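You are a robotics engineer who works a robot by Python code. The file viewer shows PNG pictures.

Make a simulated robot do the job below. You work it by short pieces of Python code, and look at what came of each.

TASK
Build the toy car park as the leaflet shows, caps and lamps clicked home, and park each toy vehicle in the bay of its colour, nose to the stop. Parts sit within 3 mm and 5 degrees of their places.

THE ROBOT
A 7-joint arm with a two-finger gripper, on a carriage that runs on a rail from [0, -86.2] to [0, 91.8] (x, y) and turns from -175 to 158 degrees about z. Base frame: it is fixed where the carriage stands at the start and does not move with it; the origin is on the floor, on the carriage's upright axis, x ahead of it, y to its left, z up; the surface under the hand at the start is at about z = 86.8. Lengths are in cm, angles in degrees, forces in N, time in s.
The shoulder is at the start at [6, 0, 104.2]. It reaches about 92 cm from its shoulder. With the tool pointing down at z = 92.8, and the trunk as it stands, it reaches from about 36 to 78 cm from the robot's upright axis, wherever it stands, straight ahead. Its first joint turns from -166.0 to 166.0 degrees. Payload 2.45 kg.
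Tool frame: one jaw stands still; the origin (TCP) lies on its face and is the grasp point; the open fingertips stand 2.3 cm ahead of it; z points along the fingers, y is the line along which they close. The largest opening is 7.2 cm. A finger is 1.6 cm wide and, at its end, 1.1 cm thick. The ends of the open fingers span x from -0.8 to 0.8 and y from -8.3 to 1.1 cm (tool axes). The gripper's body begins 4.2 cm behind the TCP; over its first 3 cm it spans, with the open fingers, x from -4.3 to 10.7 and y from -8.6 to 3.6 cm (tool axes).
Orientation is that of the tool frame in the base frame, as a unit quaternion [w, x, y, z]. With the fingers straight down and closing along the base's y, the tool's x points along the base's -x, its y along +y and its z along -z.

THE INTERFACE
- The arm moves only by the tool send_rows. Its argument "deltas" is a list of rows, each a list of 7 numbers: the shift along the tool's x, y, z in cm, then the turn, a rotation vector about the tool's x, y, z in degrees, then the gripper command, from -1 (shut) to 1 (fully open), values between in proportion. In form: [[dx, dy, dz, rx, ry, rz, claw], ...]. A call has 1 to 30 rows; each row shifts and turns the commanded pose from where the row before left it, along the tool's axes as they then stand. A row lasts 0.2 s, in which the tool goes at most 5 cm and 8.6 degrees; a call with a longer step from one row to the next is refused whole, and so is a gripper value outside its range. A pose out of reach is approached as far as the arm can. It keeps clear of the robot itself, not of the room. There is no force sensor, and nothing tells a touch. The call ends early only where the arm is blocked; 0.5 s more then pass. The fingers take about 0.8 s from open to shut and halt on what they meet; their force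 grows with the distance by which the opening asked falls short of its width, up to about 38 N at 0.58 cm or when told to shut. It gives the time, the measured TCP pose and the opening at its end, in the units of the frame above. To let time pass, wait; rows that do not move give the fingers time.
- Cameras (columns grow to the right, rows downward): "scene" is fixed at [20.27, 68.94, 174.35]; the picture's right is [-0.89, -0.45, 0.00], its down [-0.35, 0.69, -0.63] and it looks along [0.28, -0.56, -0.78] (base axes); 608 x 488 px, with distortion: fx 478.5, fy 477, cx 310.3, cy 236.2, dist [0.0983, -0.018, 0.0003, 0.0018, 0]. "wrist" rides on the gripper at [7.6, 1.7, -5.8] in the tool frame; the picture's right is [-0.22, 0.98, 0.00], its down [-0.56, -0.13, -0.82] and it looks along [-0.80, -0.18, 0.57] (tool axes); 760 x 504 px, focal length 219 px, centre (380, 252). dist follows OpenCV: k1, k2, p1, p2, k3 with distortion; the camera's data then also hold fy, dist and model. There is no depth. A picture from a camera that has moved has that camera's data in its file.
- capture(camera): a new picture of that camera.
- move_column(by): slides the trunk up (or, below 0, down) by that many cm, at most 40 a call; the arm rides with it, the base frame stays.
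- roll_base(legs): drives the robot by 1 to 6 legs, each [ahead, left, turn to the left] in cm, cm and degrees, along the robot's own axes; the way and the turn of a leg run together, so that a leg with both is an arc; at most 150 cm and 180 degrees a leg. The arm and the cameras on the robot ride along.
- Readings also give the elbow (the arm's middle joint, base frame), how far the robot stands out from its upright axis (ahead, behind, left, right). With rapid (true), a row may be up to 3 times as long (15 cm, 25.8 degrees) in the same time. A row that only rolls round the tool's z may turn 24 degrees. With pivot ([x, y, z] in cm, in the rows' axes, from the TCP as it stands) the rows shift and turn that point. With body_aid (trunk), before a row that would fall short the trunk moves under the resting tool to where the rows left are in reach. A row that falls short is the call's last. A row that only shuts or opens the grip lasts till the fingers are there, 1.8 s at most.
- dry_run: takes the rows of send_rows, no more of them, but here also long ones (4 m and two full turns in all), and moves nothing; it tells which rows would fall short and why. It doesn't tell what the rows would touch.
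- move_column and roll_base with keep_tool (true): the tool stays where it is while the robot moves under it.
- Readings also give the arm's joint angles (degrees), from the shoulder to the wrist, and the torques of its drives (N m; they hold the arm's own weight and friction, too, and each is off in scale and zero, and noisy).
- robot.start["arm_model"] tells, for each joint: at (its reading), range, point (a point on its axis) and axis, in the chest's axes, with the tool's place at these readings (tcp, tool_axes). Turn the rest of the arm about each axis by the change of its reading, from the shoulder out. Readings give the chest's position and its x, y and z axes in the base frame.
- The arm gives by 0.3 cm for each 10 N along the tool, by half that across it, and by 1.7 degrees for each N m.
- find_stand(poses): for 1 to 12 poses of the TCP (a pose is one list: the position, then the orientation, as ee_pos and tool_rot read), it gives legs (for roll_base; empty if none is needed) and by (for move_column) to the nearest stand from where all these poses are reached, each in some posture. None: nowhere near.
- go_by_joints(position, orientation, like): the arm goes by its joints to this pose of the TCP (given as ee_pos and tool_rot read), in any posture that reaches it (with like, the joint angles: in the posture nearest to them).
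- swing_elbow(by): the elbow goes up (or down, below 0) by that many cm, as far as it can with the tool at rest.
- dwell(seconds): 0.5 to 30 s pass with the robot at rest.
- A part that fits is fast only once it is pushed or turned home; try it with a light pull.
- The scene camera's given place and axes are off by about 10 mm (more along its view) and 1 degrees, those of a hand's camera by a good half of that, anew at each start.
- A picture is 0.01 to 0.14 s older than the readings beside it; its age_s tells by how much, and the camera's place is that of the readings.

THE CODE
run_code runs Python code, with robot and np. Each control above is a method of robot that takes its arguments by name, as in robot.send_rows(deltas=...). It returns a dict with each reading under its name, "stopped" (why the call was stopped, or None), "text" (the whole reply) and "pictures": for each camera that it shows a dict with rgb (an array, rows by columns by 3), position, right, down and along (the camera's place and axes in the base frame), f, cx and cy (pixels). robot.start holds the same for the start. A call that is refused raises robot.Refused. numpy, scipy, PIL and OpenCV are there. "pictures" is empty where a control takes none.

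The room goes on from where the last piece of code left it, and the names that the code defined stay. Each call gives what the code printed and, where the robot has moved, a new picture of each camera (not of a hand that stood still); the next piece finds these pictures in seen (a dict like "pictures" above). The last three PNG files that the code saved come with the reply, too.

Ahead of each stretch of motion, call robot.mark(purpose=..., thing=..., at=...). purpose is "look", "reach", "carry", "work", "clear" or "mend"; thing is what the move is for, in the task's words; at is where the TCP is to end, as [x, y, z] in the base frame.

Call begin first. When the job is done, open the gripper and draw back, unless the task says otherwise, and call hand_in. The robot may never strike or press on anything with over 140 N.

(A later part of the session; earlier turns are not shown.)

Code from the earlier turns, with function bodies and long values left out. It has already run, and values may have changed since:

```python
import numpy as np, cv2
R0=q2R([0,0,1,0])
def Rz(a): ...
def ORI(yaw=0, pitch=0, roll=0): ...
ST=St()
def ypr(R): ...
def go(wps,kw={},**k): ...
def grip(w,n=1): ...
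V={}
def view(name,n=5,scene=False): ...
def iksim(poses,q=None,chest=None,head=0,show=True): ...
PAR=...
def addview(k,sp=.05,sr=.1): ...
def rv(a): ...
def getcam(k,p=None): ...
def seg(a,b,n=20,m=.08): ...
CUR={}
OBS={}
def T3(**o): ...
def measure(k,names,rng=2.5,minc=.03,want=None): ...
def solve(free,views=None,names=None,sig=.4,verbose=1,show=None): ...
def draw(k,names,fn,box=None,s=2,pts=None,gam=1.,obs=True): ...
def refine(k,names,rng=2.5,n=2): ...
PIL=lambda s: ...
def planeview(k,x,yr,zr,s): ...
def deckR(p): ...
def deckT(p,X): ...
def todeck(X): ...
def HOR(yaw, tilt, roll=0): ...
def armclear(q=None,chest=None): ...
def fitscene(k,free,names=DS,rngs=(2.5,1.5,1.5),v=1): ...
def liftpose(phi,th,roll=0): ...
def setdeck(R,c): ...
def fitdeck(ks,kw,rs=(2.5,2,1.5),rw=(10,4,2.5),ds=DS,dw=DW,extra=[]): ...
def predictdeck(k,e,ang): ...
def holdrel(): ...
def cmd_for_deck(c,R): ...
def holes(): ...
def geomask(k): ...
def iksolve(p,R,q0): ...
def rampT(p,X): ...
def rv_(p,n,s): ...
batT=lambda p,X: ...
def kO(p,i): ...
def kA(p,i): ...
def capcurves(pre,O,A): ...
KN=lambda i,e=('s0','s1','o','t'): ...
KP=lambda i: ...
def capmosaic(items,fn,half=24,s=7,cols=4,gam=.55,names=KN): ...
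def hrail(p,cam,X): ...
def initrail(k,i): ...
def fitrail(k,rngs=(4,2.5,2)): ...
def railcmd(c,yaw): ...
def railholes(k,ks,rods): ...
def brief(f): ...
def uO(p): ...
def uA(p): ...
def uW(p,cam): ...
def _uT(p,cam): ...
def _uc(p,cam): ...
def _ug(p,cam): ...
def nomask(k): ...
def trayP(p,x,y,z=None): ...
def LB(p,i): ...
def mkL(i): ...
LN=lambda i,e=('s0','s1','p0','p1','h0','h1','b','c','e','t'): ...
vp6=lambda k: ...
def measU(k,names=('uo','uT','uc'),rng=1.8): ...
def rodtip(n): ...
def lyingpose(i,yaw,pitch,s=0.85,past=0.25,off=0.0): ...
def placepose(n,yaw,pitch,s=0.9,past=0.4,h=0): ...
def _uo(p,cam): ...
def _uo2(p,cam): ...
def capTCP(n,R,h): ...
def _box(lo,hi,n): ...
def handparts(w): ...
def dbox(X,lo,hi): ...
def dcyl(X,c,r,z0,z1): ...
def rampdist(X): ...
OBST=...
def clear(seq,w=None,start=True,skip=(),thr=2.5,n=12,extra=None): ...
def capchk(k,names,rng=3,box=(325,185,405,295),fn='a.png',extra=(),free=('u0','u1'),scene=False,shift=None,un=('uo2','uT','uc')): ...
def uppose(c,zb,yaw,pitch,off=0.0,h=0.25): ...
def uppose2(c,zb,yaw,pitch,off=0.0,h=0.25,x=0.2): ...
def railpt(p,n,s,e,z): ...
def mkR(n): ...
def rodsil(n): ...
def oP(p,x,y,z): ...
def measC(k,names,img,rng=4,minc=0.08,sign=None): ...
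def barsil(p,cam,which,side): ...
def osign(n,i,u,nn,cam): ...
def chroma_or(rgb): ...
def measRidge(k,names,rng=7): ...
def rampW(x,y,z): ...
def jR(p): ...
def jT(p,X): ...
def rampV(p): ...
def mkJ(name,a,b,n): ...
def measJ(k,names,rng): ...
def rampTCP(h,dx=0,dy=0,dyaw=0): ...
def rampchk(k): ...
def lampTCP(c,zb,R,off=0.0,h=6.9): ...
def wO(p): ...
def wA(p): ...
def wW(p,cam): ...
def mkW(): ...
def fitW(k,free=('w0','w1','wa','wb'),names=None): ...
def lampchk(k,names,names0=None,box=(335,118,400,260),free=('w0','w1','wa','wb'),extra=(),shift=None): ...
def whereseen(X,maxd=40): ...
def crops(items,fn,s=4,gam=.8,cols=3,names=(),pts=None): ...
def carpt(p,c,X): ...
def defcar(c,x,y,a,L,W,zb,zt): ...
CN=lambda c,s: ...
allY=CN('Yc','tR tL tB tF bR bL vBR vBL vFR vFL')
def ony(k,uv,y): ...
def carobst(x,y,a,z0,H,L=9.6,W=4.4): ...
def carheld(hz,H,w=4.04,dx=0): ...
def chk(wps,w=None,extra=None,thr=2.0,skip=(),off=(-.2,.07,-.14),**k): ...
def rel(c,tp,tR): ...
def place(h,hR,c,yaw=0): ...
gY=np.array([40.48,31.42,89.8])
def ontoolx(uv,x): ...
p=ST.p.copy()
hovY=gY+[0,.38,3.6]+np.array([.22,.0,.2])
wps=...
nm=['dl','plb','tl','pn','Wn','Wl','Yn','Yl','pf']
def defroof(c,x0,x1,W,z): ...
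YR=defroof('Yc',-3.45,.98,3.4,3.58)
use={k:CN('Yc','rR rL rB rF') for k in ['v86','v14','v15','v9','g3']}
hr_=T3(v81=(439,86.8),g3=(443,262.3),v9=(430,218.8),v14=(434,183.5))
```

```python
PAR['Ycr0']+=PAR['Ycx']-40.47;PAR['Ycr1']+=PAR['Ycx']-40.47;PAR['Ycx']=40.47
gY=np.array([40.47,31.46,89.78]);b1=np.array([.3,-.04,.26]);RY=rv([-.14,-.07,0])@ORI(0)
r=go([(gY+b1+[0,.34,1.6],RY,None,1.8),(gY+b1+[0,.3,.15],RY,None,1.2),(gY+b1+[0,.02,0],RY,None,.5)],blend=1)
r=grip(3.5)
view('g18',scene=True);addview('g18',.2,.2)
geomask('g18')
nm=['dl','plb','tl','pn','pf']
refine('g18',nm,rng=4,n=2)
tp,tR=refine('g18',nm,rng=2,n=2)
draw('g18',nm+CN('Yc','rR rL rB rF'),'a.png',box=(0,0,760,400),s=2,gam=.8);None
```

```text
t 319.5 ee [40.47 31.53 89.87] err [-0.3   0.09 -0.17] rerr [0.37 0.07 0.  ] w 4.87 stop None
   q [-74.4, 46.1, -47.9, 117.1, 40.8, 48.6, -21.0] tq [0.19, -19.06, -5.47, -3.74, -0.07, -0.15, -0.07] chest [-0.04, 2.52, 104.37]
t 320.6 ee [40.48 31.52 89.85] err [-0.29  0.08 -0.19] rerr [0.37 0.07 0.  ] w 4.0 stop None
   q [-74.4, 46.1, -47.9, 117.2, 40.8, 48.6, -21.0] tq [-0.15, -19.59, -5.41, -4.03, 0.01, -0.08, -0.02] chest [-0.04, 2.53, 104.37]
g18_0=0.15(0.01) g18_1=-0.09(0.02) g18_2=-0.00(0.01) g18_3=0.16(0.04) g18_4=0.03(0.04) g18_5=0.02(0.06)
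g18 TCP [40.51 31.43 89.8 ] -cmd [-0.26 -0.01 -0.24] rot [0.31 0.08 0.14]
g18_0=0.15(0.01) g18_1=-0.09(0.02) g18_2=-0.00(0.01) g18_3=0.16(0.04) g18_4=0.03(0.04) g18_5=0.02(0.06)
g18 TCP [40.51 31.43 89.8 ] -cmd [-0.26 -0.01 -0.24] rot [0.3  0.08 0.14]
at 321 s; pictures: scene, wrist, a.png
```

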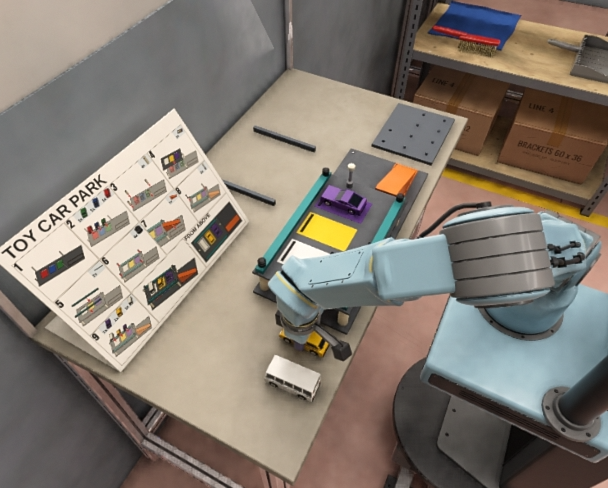

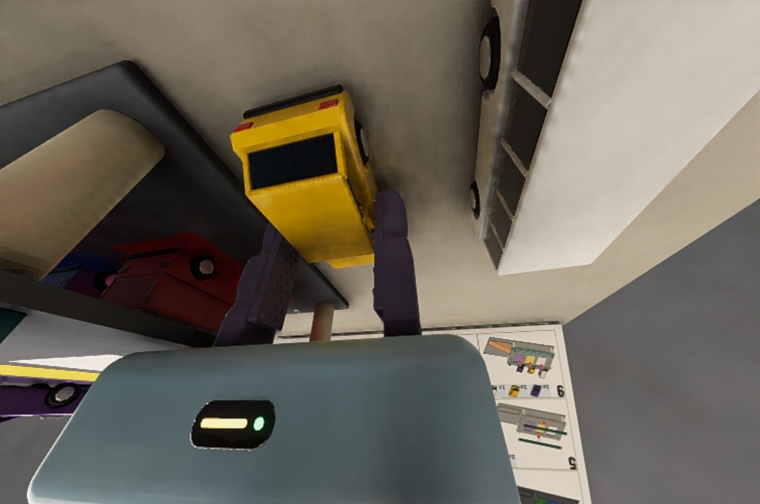

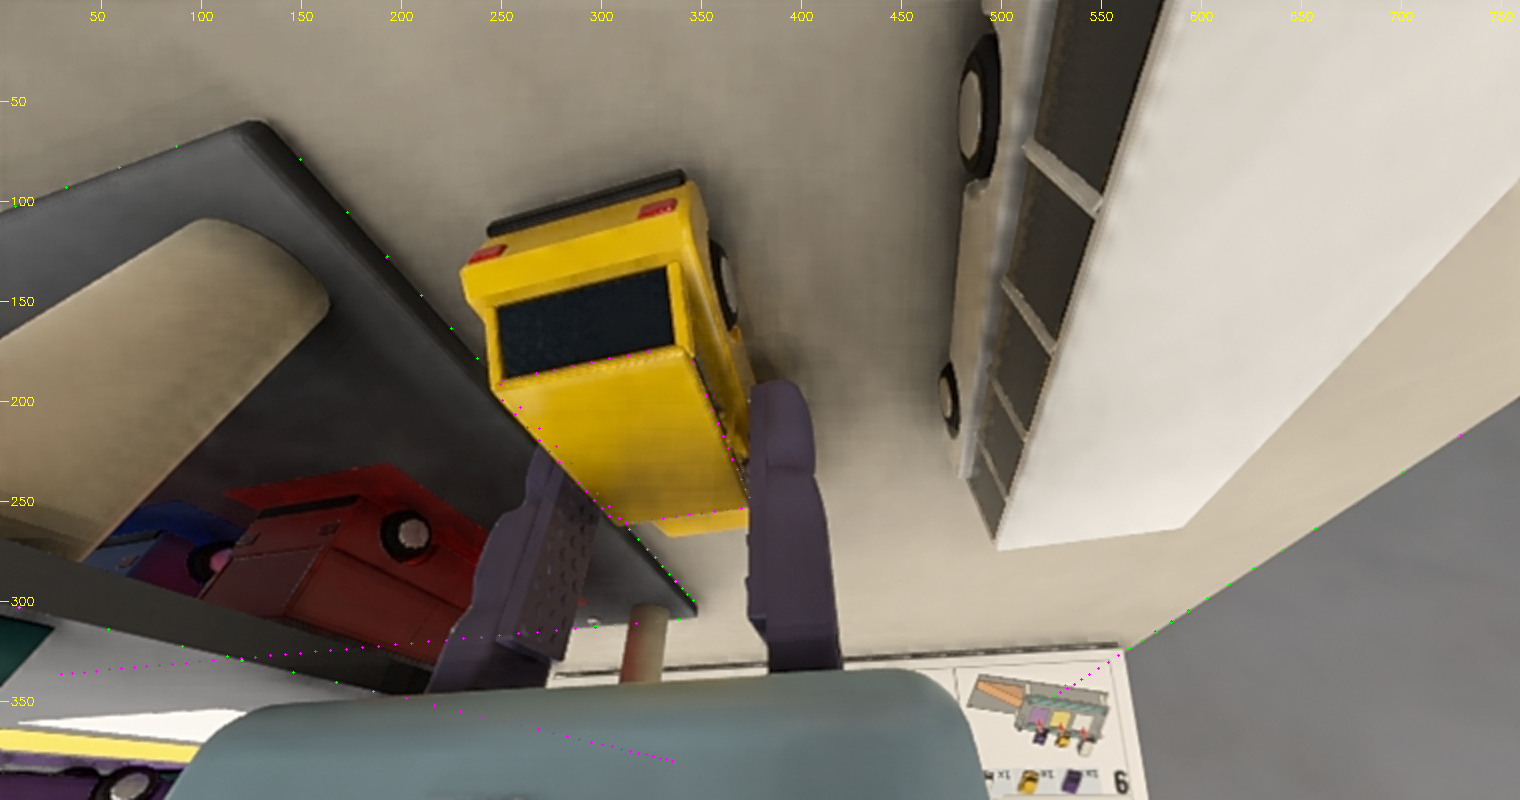

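```python
nm=CN('Yc','rR rL rB rF')
for it in range(2):
    measure('g18',nm,2);solve(['Ycx','Ycy','Yca'],views=['g18'],names=nm,verbose=2*it)
hY,hRY=rel('Yc',tp,tR);tY,tRY=place(hY,hRY,(46.17,8.27,93.61),0.05);print(hY,tY,ypr(tRY))
OBST.pop('yel')
b2=np.array([.22,0,.27])
wps=[(ST.p+[0,0,1.2],None,None,1.5),(ST.p+[0,0.1,5],None,None,3),((38.9,30.8,100.6),ORI(0)),((38.2,26,102.7),ORI(0)),((38.6,18.5,102.4),ORI(0)),((43.5,12.5,101.2),ORI(0)),(tY+b2+[-.2,.1,2.9],ORI(0),None,3),(tY+b2+[0,0,1.7],ORI(0),None,1.6)]
chk(wps,w=4.0,extra=carheld(3.75,3.6,4.0),off=(-.25,0,-.25))
iksim([(w[0],ORI(0)) for w in wps[2:]]);None
```

```text
Ycx=40.47(0.00) Ycy=29.46(0.01) Yca=0.14(0.25)
  g18 YcrL:-0.0/7 YcrB:0.1/10 YcrF:-0.3/9
[ 0.04 -1.98  3.75] [46.21 10.24 97.36] [ 0.04 -0.01  0.16]
13 rows | held-table 0.37@0.0; body-deck 0.79@0.0; held-capD 0.98@4.3; held-L2 1.52@4.7; fing-deck 1.60@2.3; held-railF 1.66@12.0; held-deck 1.72@12.0; fing-table 1.83@0.0; fing-plate 1.88@0.0
[ 38.9  30.8 100.6] [ 0. -0.  0.] q [-84.  35. -59. 116.  23.  60. -13.] elb [ 12.  27. 137.] err 0.0 
[ 38.2  26.  102.7] [ 0. -0.  0.] q [-85.  29. -64. 121.  19.  59. -15.] elb [ 11.  23. 139.] err 0.0 
[ 38.6  18.5 102.4] [ 0. -0.  0.] q [-79.  25. -66. 128.  17.  54. -22.] elb [ 13.  20. 141.] err 0.0 
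[ 43.5  12.5 101.2] [ 0. -0.  0.] q [-62.  28. -60. 124.  20.  54. -34.] elb [ 19.  19. 139.] err 0.0 
[ 46.23  10.34 100.53] [ 0. -0.  0.] q [-55.  31. -58. 120.  21.  56. -39.] elb [ 22.  19. 138.] err 0.0 
[46.43 10.24 99.33] [ 0. -0.  0.] q [-53.  32. -56. 121.  23.  54. -40.] elb [ 22.  19. 138.] err 0.0
at 321 s; pictures: none, as the robot has not moved
```

```python
wps=[(ST.p+[0,0,1.2],None,None,1.5),(ST.p+[0,0.1,5],None,None,3),((39.0,31.2,101.6),ORI(0)),((38.1,26.5,103.3),ORI(0)),((38.4,18.5,102.8),ORI(0)),((43.5,12.5,101.4),ORI(0)),(tY+b2+[-.2,.1,2.9],ORI(0),None,3),(tY+b2+[0,0,1.7],ORI(0),None,1.6)]
chk(wps,w=4.0,extra=carheld(3.75,3.6,4.0),off=(-.25,0,-.25))
robot.mark(purpose='carry',thing='yellow car',at=list(map(float,tY)))
r=go(wps)
view('v87',scene=True);addview('v87',.2,.2);geomask('v87')
cv2.fillPoly(V['v87']['mask'],[np.array([[238,108],[346,80],[380,140],[380,275],[325,272],[238,200],[224,135]])],1)
nm=['Pn','Yn','Yl','Wn','Wl','Wr','Wf','dl']
refine('v87',['Pn','Yn','Yl','Wn','Wl','Wr'],rng=4,n=2)
tp,tR=refine('v87',nm,rng=2,n=2)
print('car centre now',tp+tR@hY, ypr((tR@hRY)@R0))
draw('v87',nm,'a.png',box=(0,0,760,400),s=2,gam=.8)
crops([('g18',(215,75,395,280)),('v87',(215,75,395,280))],'b.png',s=4,cols=2)
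```

```text
14 rows | held-table 0.34@0.0; body-deck 0.75@0.0; held-L2 1.64@5.3; held-railF 1.66@13.0; held-deck 1.72@13.0; fing-deck 1.76@0.0; fing-table 1.79@0.0; fing-plate 1.86@0.0; held-capD 1.88@4.7
t 323.8 ee [46.11 10.2  99.04] err [-0.32 -0.04 -0.29] rerr [0.23 0.   0.11] w 4.0 stop None
   q [-53.4, 31.8, -56.1, 121.6, 23.5, 53.6, -40.6] tq [-0.45, -15.01, -4.87, -5.53, -0.08, -0.19, -0.02] chest [0.08, 2.61, 104.22]
v87_0=0.06(0.03) v87_1=0.01(0.04) v87_2=-0.05(0.03) v87_3=-0.04(0.17) v87_4=0.10(0.14) v87_5=-0.01(0.04)
v87 TCP [46.21 10.25 99.03] -cmd [-0.22  0.01 -0.3 ] rot [0.11 0.09 0.12]
v87_0=0.05(0.02) v87_1=-0.05(0.02) v87_2=-0.08(0.02) v87_3=0.22(0.09) v87_4=0.05(0.08) v87_5=0.03(0.03)
v87 TCP [46.21 10.23 99.  ] -cmd [-0.22 -0.01 -0.33] rot [0.37 0.04 0.15]
car centre now [46.17  8.27 95.24] [ 0.16 -0.03  0.21]
at 324 s; pictures: scene, wrist, a.png, b.png
```

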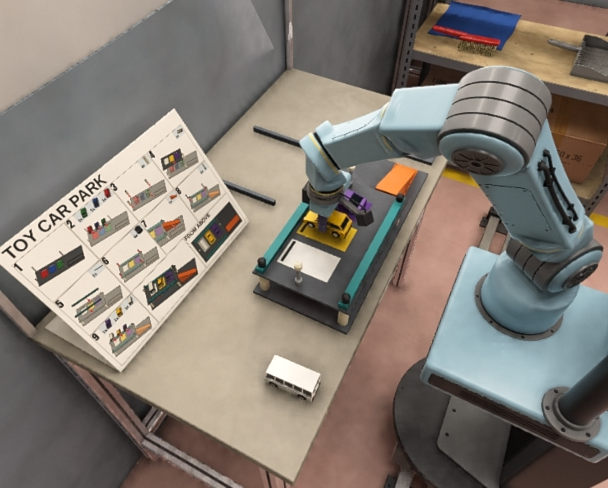

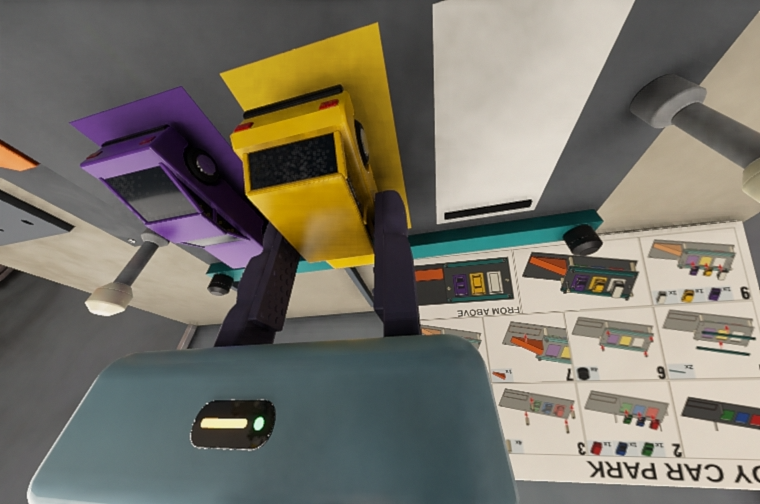

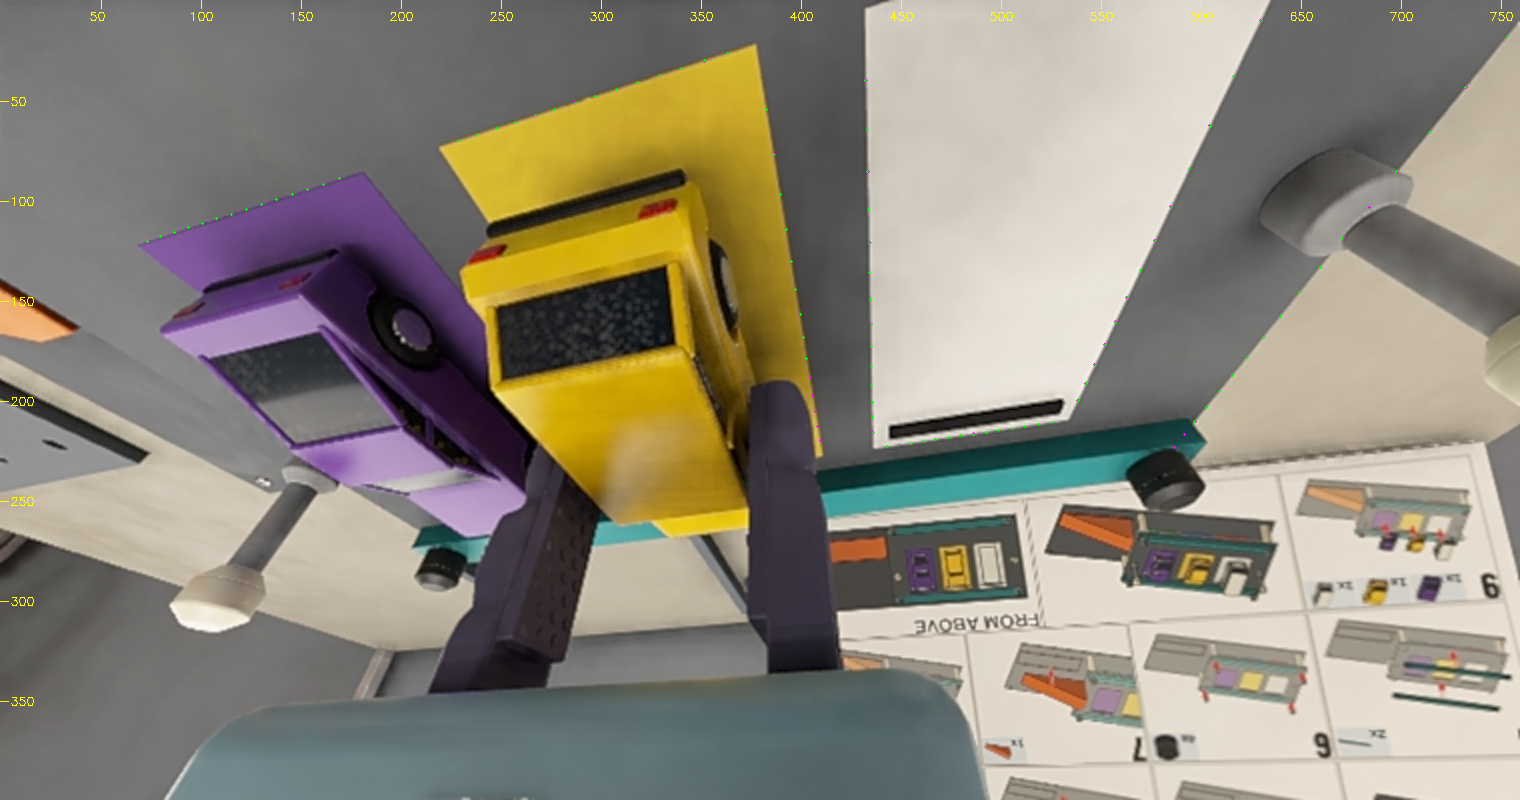

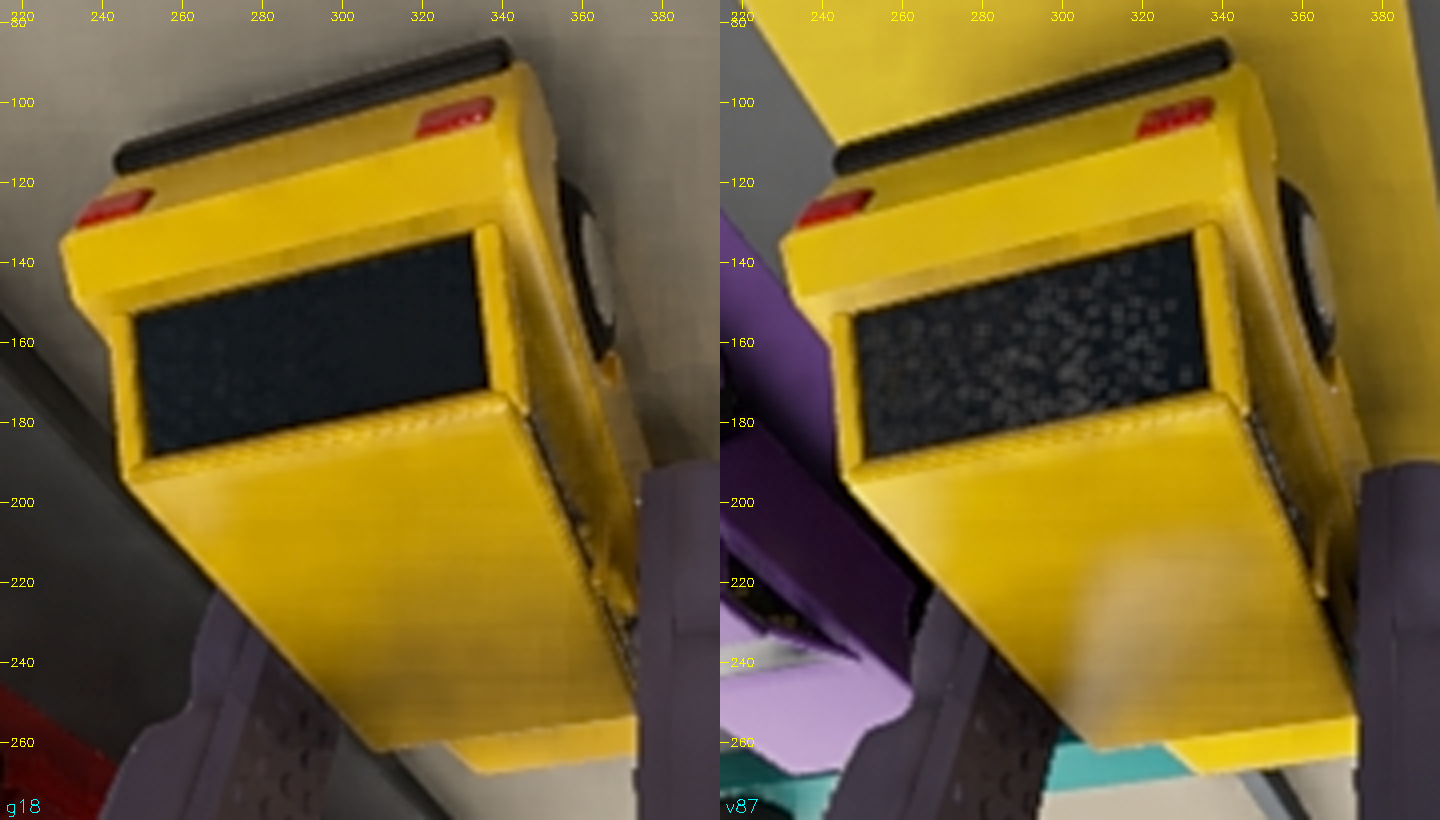

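```python
def lower(dz,dxy,k0,k1,nm,wide,h,hR):
    e0=np.array(ST.last['ee_pos']);t=ST.p+[dxy[0],dxy[1],-dz]
    r=go([(t+[0,0,.35],None,None,1.3),(t,None,None,.4)],blend=1);print(np.array(r['ee_pos'])-e0)
    view(k1);addview(k1,.2,.2);V[k1]['mask']=V[k0]['mask'].copy()
    refine(k1,wide,rng=4.5,n=2);tp,tR=refine(k1,nm,rng=2,n=2)
    print('car centre now',tp+tR@h, ypr((tR@hR)@R0));return tp,tR
tp,tR=lower(1.68,(-.02,0),'v87','v88',nm,['Pn','Yn','Yl','Wn','Wl','Wr'],hY,hRY)
PAR.update(Pcx=46.25,Pcy=-.24,Pca=.1,Pcz=93.61)
draw('v88',nm+CN('Pc','tB tF tL bL vBL vBR tRb'),'a.png',box=(0,0,760,330),s=2.2,gam=.8)
WF=defcar('Wc',38.5,38.04,3.35,9.3,4.0,.7,2.3);WR=defroof('Wc',-4.46,4.4,3.58,4.55)
crops([('v86',(420,0,680,240)),('g18',(450,0,760,290)),('v14',(490,0,700,190)),('v57',(150,210,310,350))],'b.png',s=2.6,gam=1.2,cols=2,names=CN('Wc','rR rL rB rF tR bR'))
```

```text
t 324.7 ee [46.27 10.23 97.53] err [-0.14 -0.01 -0.12] rerr [0.23 0.   0.  ] w 4.0 stop None
   q [-51.6, 33.3, -53.9, 122.3, 26.5, 51.3, -41.9] tq [-0.79, -15.39, -4.49, -5.09, 0.0, -0.22, -0.01] chest [0.08, 2.61, 104.22]
[ 0.16  0.03 -1.51]
v88_0=0.10(0.02) v88_1=-0.07(0.03) v88_2=-0.08(0.03) v88_3=-0.01(0.17) v88_4=0.12(0.13) v88_5=0.07(0.04)
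v88 TCP [46.31 10.21 97.42] -cmd [-0.1  -0.03 -0.23] rot [0.12 0.09 0.08]
v88_0=0.10(0.01) v88_1=-0.11(0.01) v88_2=-0.12(0.02) v88_3=0.22(0.08) v88_4=0.03(0.07) v88_5=0.10(0.03)
v88 TCP [46.31 10.2  97.39] -cmd [-0.1  -0.04 -0.26] rot [ 0.34 -0.    0.11]
car centre now [46.27  8.24 93.63] [0.12 0.02 0.18]
at 325 s; pictures: scene, wrist, a.png, b.png
```

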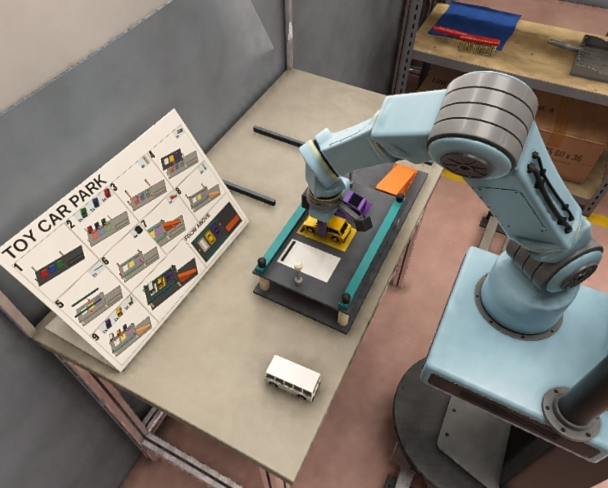

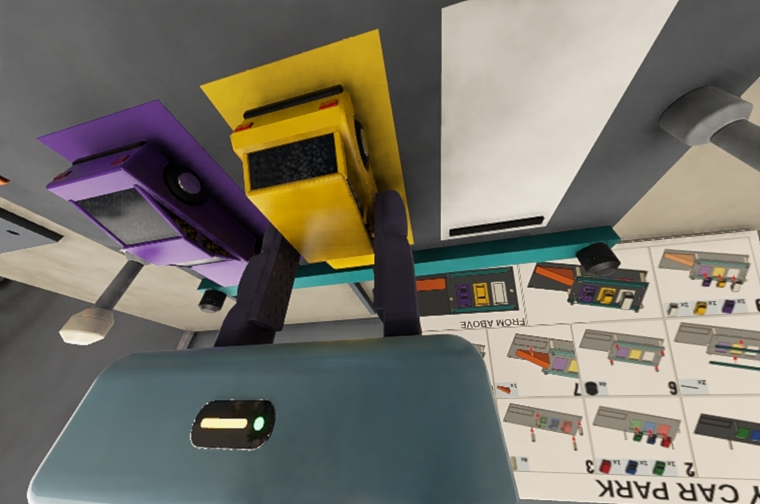

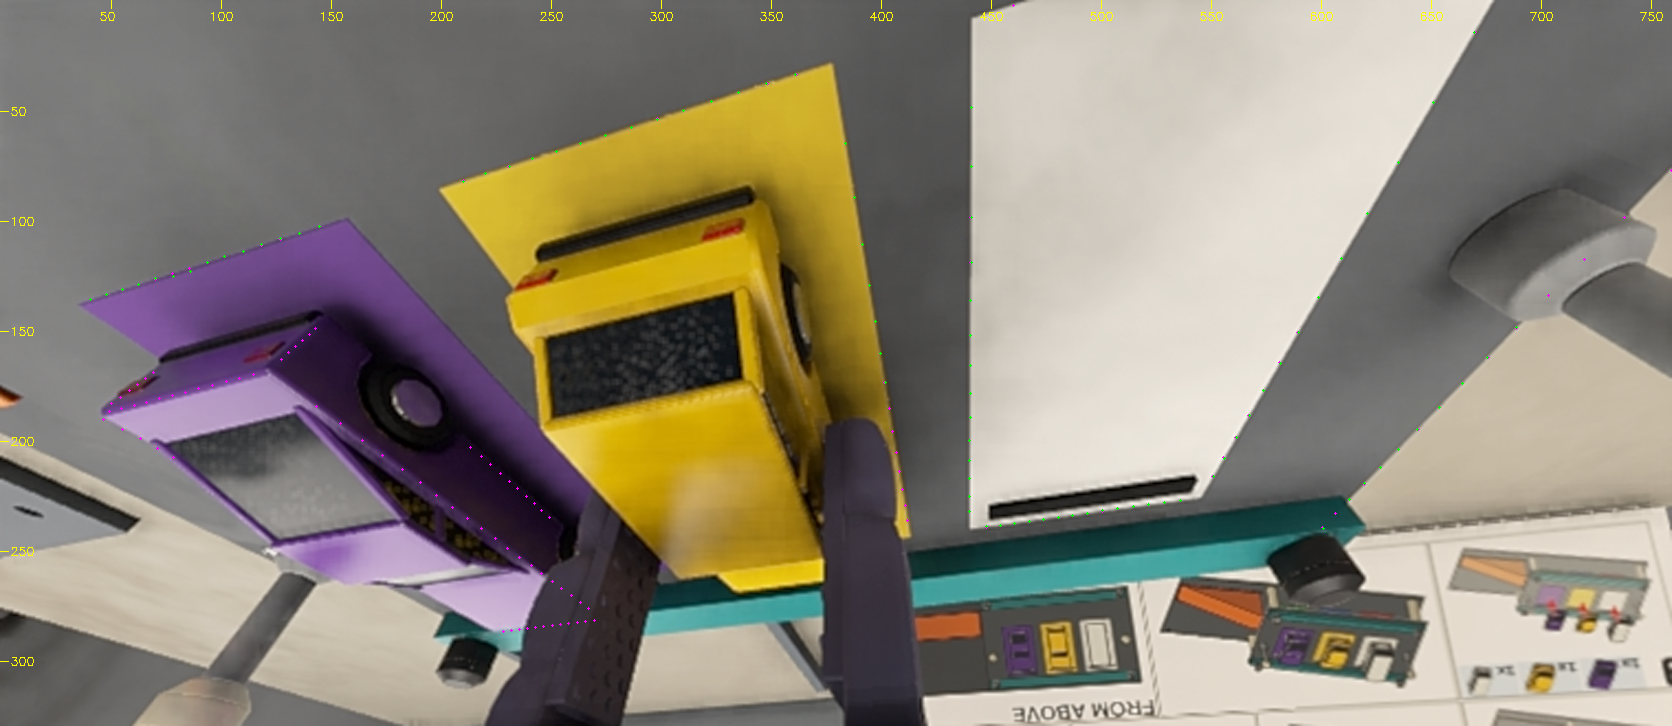

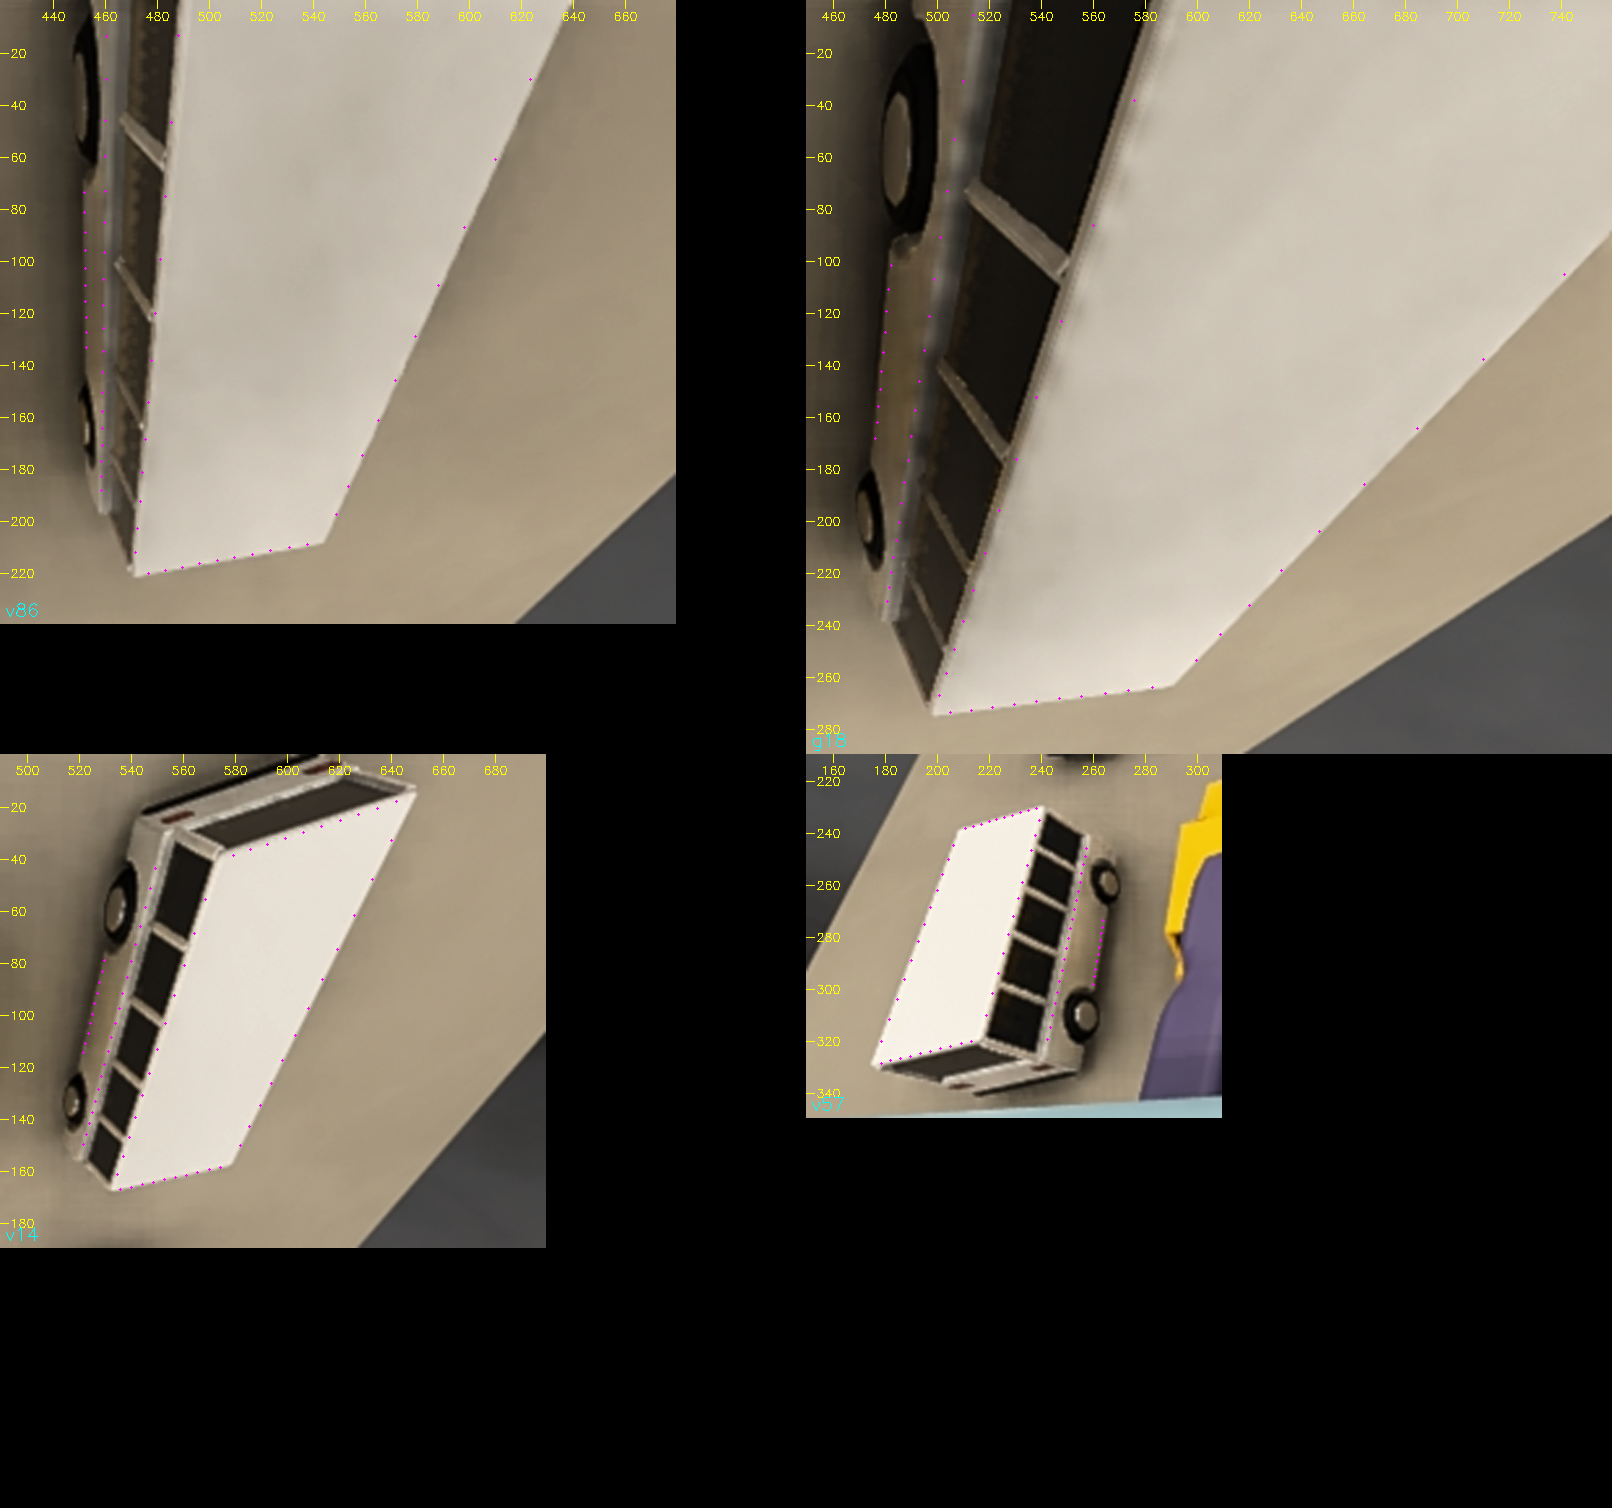

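```python
use={k:CN('Wc','rR rL rB rF') for k in ['v86','g18','v14','v15','v57']}
for it in range(2):
    for k,n in use.items(): measure(k,n,2.5)
    solve(['Wcy','Wca']+WR,views=list(use),names=CN('Wc','rR rL rB rF'),verbose=2*it)
a=T3(v14=(558,23.5),v57=(240,330),v15=(578,29.5));b=T3(v14=(612,5),v57=(208.5,337))
c1=T3(v6=(440,95.5),g2=(472,150.5),v9=(327,269));c2=T3(v6=(511,77.5),g2=(566,132),v9=(348.5,262))
w1=T3(v86=(453,165),g18=(474.5,200),v14=(517.5,133.5),v57=(266,259.5));w2=T3(v86=(451,38),g18=(485,55),v14=(534,59),v57=(256.5,309.5))
loc=lambda X:(X-carpt(PAR,'Wc',[0,0,0]))@Rz(PAR['Wca'])
for X in (a,b,c1,c2,w1,w2): print(loc(X))
crops([('v57',(190,300,270,350)),('v9',(315,240,395,290)),('v14',(535,0,635,50)),('v15',(555,0,655,50))],'a.png',s=8,gam=1.,cols=2)
```

```text
Wcy=38.03(0.01) Wca=2.96(0.06) Wcr0=-4.58(0.01) Wcr1=4.45(0.01) WcrW=3.67(0.01) Wcrz=4.55(0.01)
  v86 WcrR:0.3/12 WcrL:0.0/10 WcrF:-0.1/10
  g18 WcrR:-1.2/8 WcrL:-0.0/9 WcrF:-0.2/10
  v14 WcrR:-0.8/12 WcrL:-0.0/12 WcrF:0.4/10 WcrB:0.3/10
  v15 WcrR:-1.1/12 WcrL:0.0/12 WcrB:-0.2/10 WcrF:0.1/10
  v57 WcrR:-1.2/12 WcrL:0.2/12 WcrB:-0.1/10 WcrF:0.0/10
[33.96 36.2  87.93] [array([-0.4,  0.9]), array([-0.1,  0.4]), array([ 0.2, -0.3])]
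[33.73 38.99 88.15] [array([-0.4,  0.8]), array([-0.1,  0.4])]
[43.32 39.68 87.67] [array([1.6, 0.4]), array([-2. , -1.1]), array([-0. ,  0.2])]
[43.47 36.88 87.72] [array([0.9, 1.7]), array([-0.3, -0.3]), array([-0.5, -0.4])]
[41.73 36.19 86.92] [array([-0. , -2.2]), array([-0.7, -0.5]), array([0.2, 0.6]), array([-0.3, -0.8])]
[35.93 35.78 87.02] [array([-0.8, -1.7]), array([0.4, 2.5]), array([0.3, 0.8]), array([0.2, 0.6])]
[-4.63 -1.59  1.88]
[-4.71  1.21  2.1 ]
[4.9  1.4  1.62]
[ 4.9  -1.41  1.67]
[ 3.13 -2.01  0.87]
[-2.68 -2.11  0.97]
at 325 s; pictures: a.png
```

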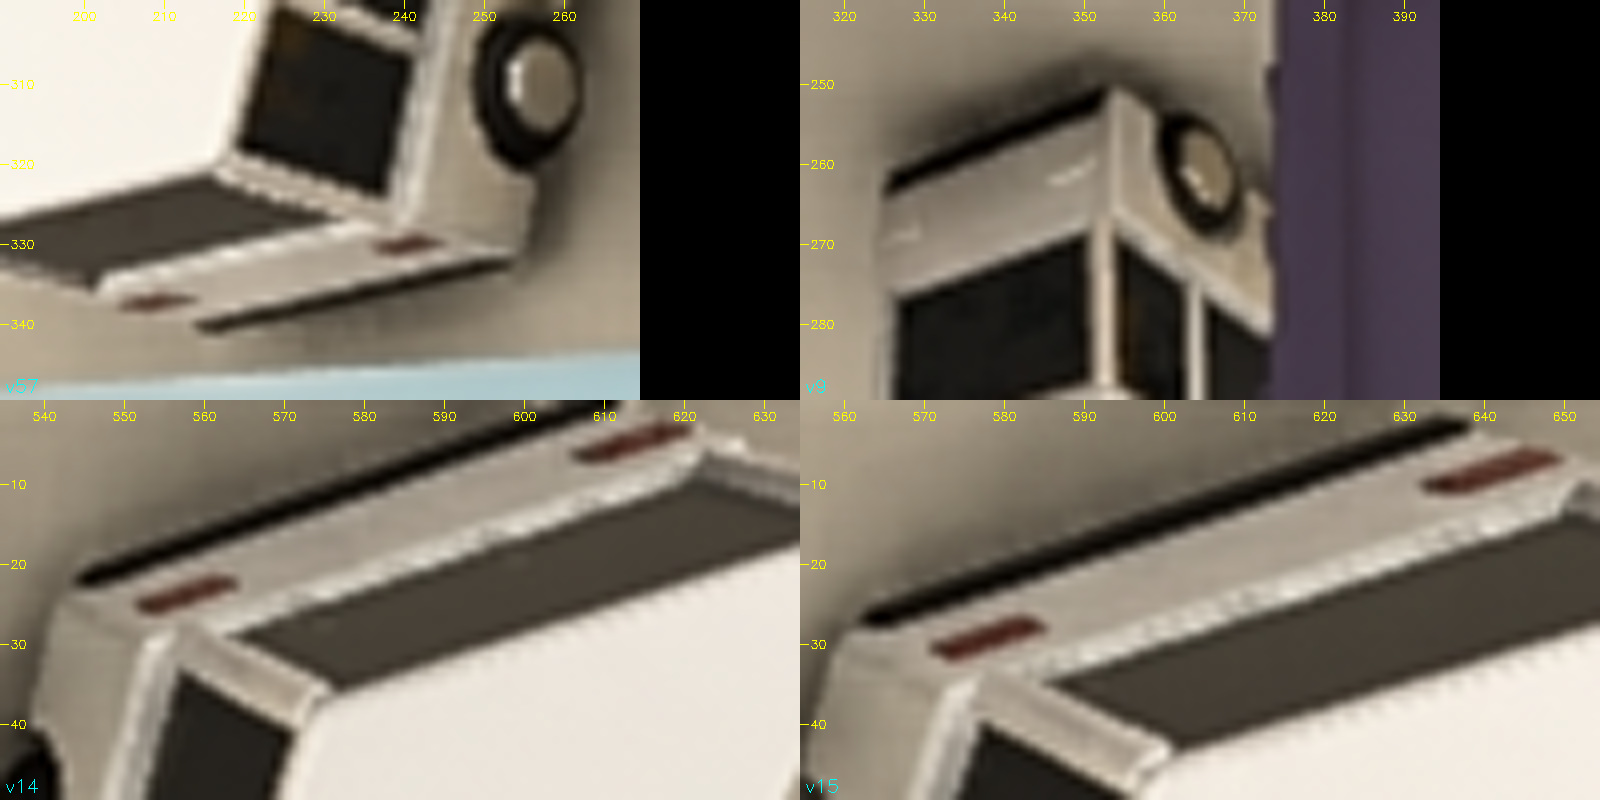

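```python
d=.12;v_=Rz(PAR['Wca'])@[d,0,0];PAR['Wcx']+=v_[0];PAR['Wcy']+=v_[1];PAR['Wcr0']-=d;PAR['Wcr1']-=d
aW=PAR['Wca'];RW=ORI(aW);nW=Rz(aW)@[0,1,0];gW=np.array([PAR['Wcx'],PAR['Wcy'],89.65])+2.02*nW;print(gW)
OBST['yel']=carobst(46.27,8.24,0,93.61,3.65)
robot.mark(purpose='clear',thing='yellow car',at=[46.3,10.5,100.5])
r=grip(4.9)
p=ST.p.copy()
go([(p+[0,.28,.25],None,None,.7),(p+[0,.3,2.6],None,None,2.)],blend=1)
view('v89');addview('v89',.2,.2)
hovW=gW+.42*nW+[0,0,4.8]+np.array([.28,.0,.28])
wps=[((46.2,11.2,101.6),ORI(0),None,2.5),((41,21,101.8),ORI(1)),((39.2,35,99.6),ORI(2.5)),(hovW+[0,-.3,2.4],RW,None,3),(hovW,RW,None,2.2)]
chk(wps,w=4.9)
iksim([(w[0],w[1]) for w in wps]+[(gW,RW)])
robot.mark(purpose='reach',thing='white bus',at=list(map(float,gW)))
r=go(wps)
view('v90',scene=True);addview('v90',.2,.2);geomask('v90')
nm=['dl','plb','tl','pn','pf']
refine('v90',nm,rng=4,n=2);tp,tR=refine('v90',nm,rng=2,n=2)
draw('v90',nm+CN('Wc','rR rL rB rF'),'a.png',box=(0,0,760,400),s=2,gam=.9);None
```

```text
[38.52 40.05 89.65]
t 325.3 ee [46.25 10.26 97.53] err [-0.16  0.02 -0.12] rerr [0.23 0.   0.  ] w 4.86 stop None
   q [-51.6, 33.3, -53.9, 122.3, 26.5, 51.3, -41.8] tq [-0.36, -15.35, -4.79, -5.31, -0.13, -0.13, -0.02] chest [0.07, 2.61, 104.22]
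t 326.4 ee [ 46.22  10.57 100.02] err [-0.19  0.03 -0.23] rerr [0.23 0.   0.  ] w 4.86 stop None
   q [-54.2, 30.8, -56.6, 120.9, 21.4, 54.8, -39.0] tq [-0.79, -14.75, -4.93, -5.41, -0.14, -0.09, -0.02] chest [0.07, 2.61, 104.22]
12 rows | fing-yel 1.03@0.0; fing-bus 1.65@11.0
[ 46.2  11.2 101.6] [ 0. -0.  0.] q [-57.  29. -58. 120.  18.  57. -37.] elb [ 21.  19. 139.] err 0.0 
[ 41.   21.  101.8] [ 1. -0.  0.] q [-75.  28. -61. 122.  19.  56. -23.] elb [ 15.  22. 139.] err 0.0 
[39.2 35.  99.6] [ 2. -0.  0.] q [-84.  38. -56. 111.  23.  62. -11.] elb [ 12.  29. 135.] err 0.0 
[38.77 40.17 97.13] [ 3. -0.  0.] q [-84.  44. -53. 105.  26.  63.  -8.] elb [ 12.  32. 132.] err 0.0 
[38.77 40.47 94.73] [ 3. -0.  0.] q [-83.  46. -51. 105.  29.  61.  -9.] elb [ 13.  33. 131.] err 0.0 
[38.52 40.05 89.65] [ 3. -0.  0.] q [-81.  50. -47. 108.  37.  54. -11.] elb [ 14.  35. 128.] err 0.0 
t 329.2 ee [38.49 40.31 94.45] err [-0.28 -0.16 -0.28] rerr [-0.    0.11  0.02] w 4.86 stop None
   q [-83.9, 46.5, -51.9, 105.7, 30.2, 60.7, -9.7] tq [-0.22, -20.62, -6.24, -5.0, -0.03, -0.02, -0.05] chest [0.07, 2.61, 104.24]
v90_0=0.14(0.02) v90_1=0.01(0.03) v90_2=0.06(0.01) v90_3=0.20(0.05) v90_4=0.06(0.07) v90_5=0.00(0.07)
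v90 TCP [38.62 40.36 94.44] -cmd [-0.15 -0.11 -0.29] rot [0.13 0.12 0.11]
v90_0=0.14(0.02) v90_1=0.01(0.03) v90_2=0.06(0.01) v90_3=0.20(0.05) v90_4=0.06(0.07) v90_5=0.00(0.07)
v90 TCP [38.62 40.36 94.44] -cmd [-0.15 -0.11 -0.29] rot [0.12 0.12 0.11]
at 329 s; pictures: scene, wrist, a.png
```

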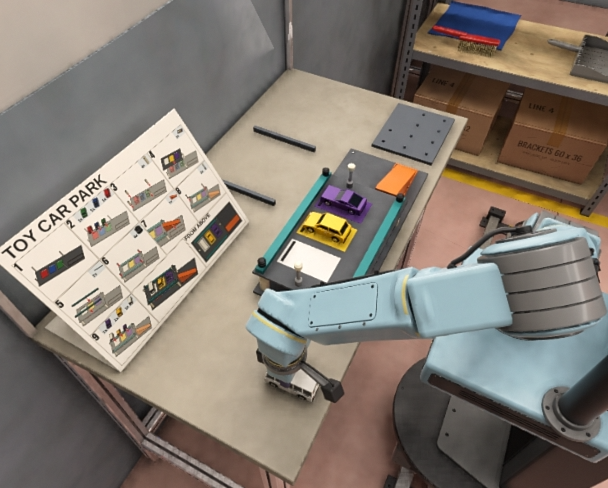

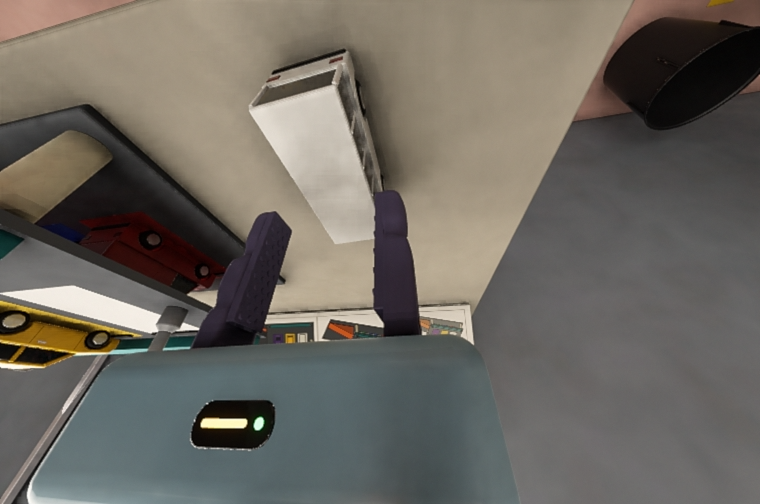

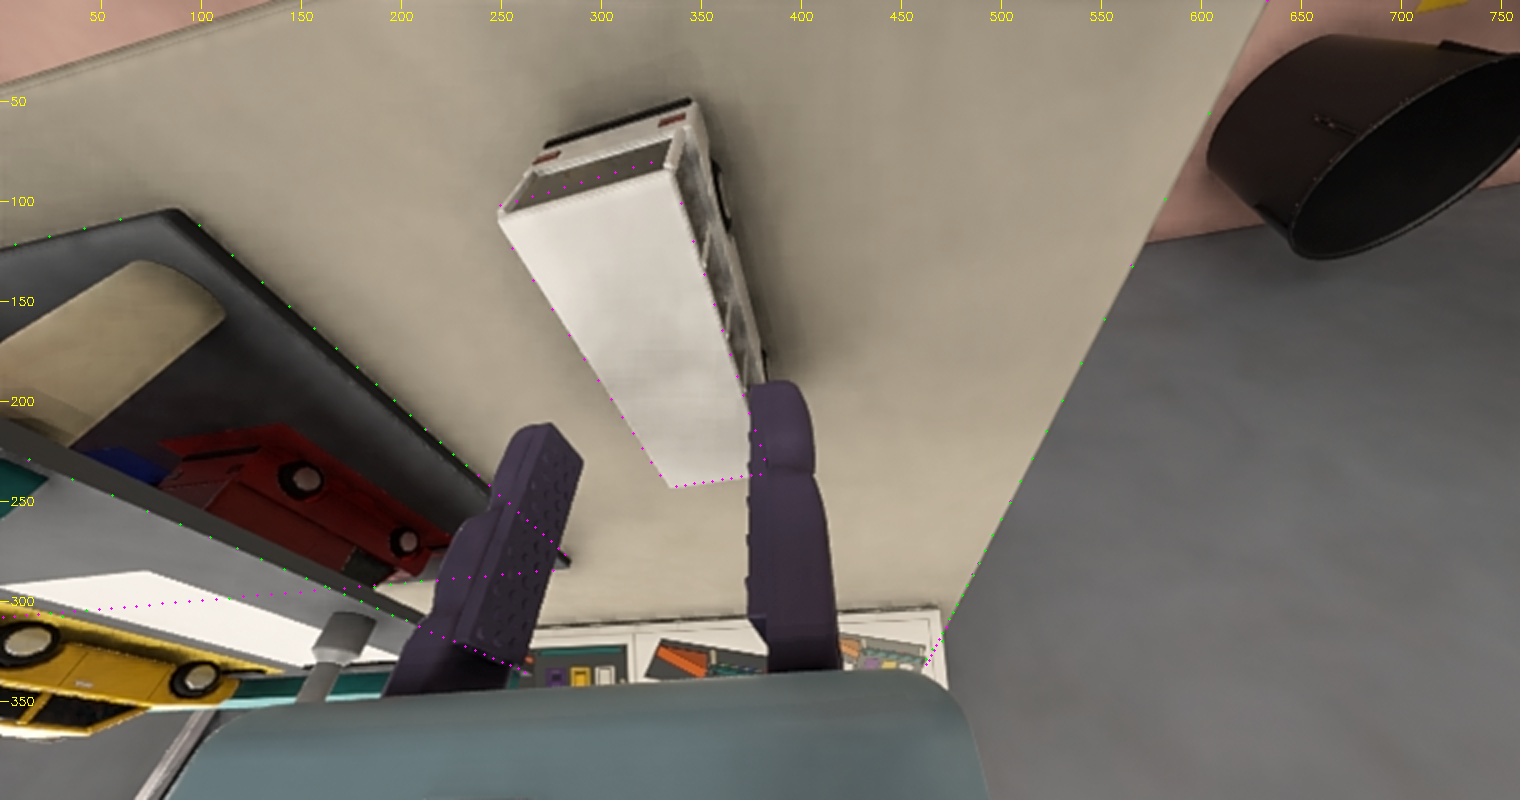

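```python
crops([('v90',(240,35,370,125)),('v14',(530,0,660,90))],'a.png',s=7,gam=1.2,cols=2,names=CN('Wc','rB rR rL'))
loc=lambda X:(X-carpt(PAR,'Wc',[0,0,0]))@Rz(PAR['Wca'])
c=getcam('v90')
for z in (87.68,87.9,88.1): print(z,loc(c.onz(np.array([[335.5,59.5],[272.5,78]]),z)))
print(loc(T3(v90=(272.5,78),v57=(240,330))),loc(T3(v90=(335.5,59.5),v57=(208.5,337))))
print(loc(T3(v90=(272.5,78),v14=(558,23.7))),loc(T3(v90=(335.5,59.5),v14=(613.5,5))))
print(loc(T3(v90=(272.5,78),v15=(578,29.5))),loc(T3(v90=(335.5,59.5),v15=(641,8.3))))
print('bumper',loc(c.onz(np.array([[345,48.5],[271,71]]),86.8)))
print([ (k,len([1 for (kk,n) in OBS if kk==k])) for k in ['v57','v9','v14']])
```

```text
87.68 [[-4.57  1.54  1.63]
 [-4.59 -1.54  1.63]]
87.9 [[-4.62  1.59  1.85]
 [-4.63 -1.45  1.85]]
88.1 [[-4.66  1.63  2.05]
 [-4.67 -1.36  2.05]]
[34.06 36.32 87.81] [array([-0.2, -0.7]), array([ 0. , -0.3])]
[33.91 39.37 87.82] [array([-0.1, -0.9]), array([ 0.1, -0.3])]
[-4.64 -1.48  1.76] [-4.63  1.58  1.77]
[34.03 36.3  87.77] [array([-0.6, -1.7]), array([-0.3,  1.3])]
[33.89 39.36 87.75] [array([-0.3, -1.9]), array([-0.6,  1.5])]
[-4.67 -1.49  1.72] [-4.65  1.57  1.7 ]
[34.06 36.3  87.76] [array([-0.3, -1.1]), array([-0.3,  0.9])]
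[33.9  39.36 87.74] [array([-0.3, -1.7]), array([-0.6,  1.4])]
[-4.64 -1.5   1.71] [-4.64  1.57  1.7 ]
bumper [[-4.66  1.93  0.75]
 [-4.67 -1.84  0.75]]
[('v57', 24), ('v9', 14), ('v14', 27)]
at 329 s; pictures: a.png
```

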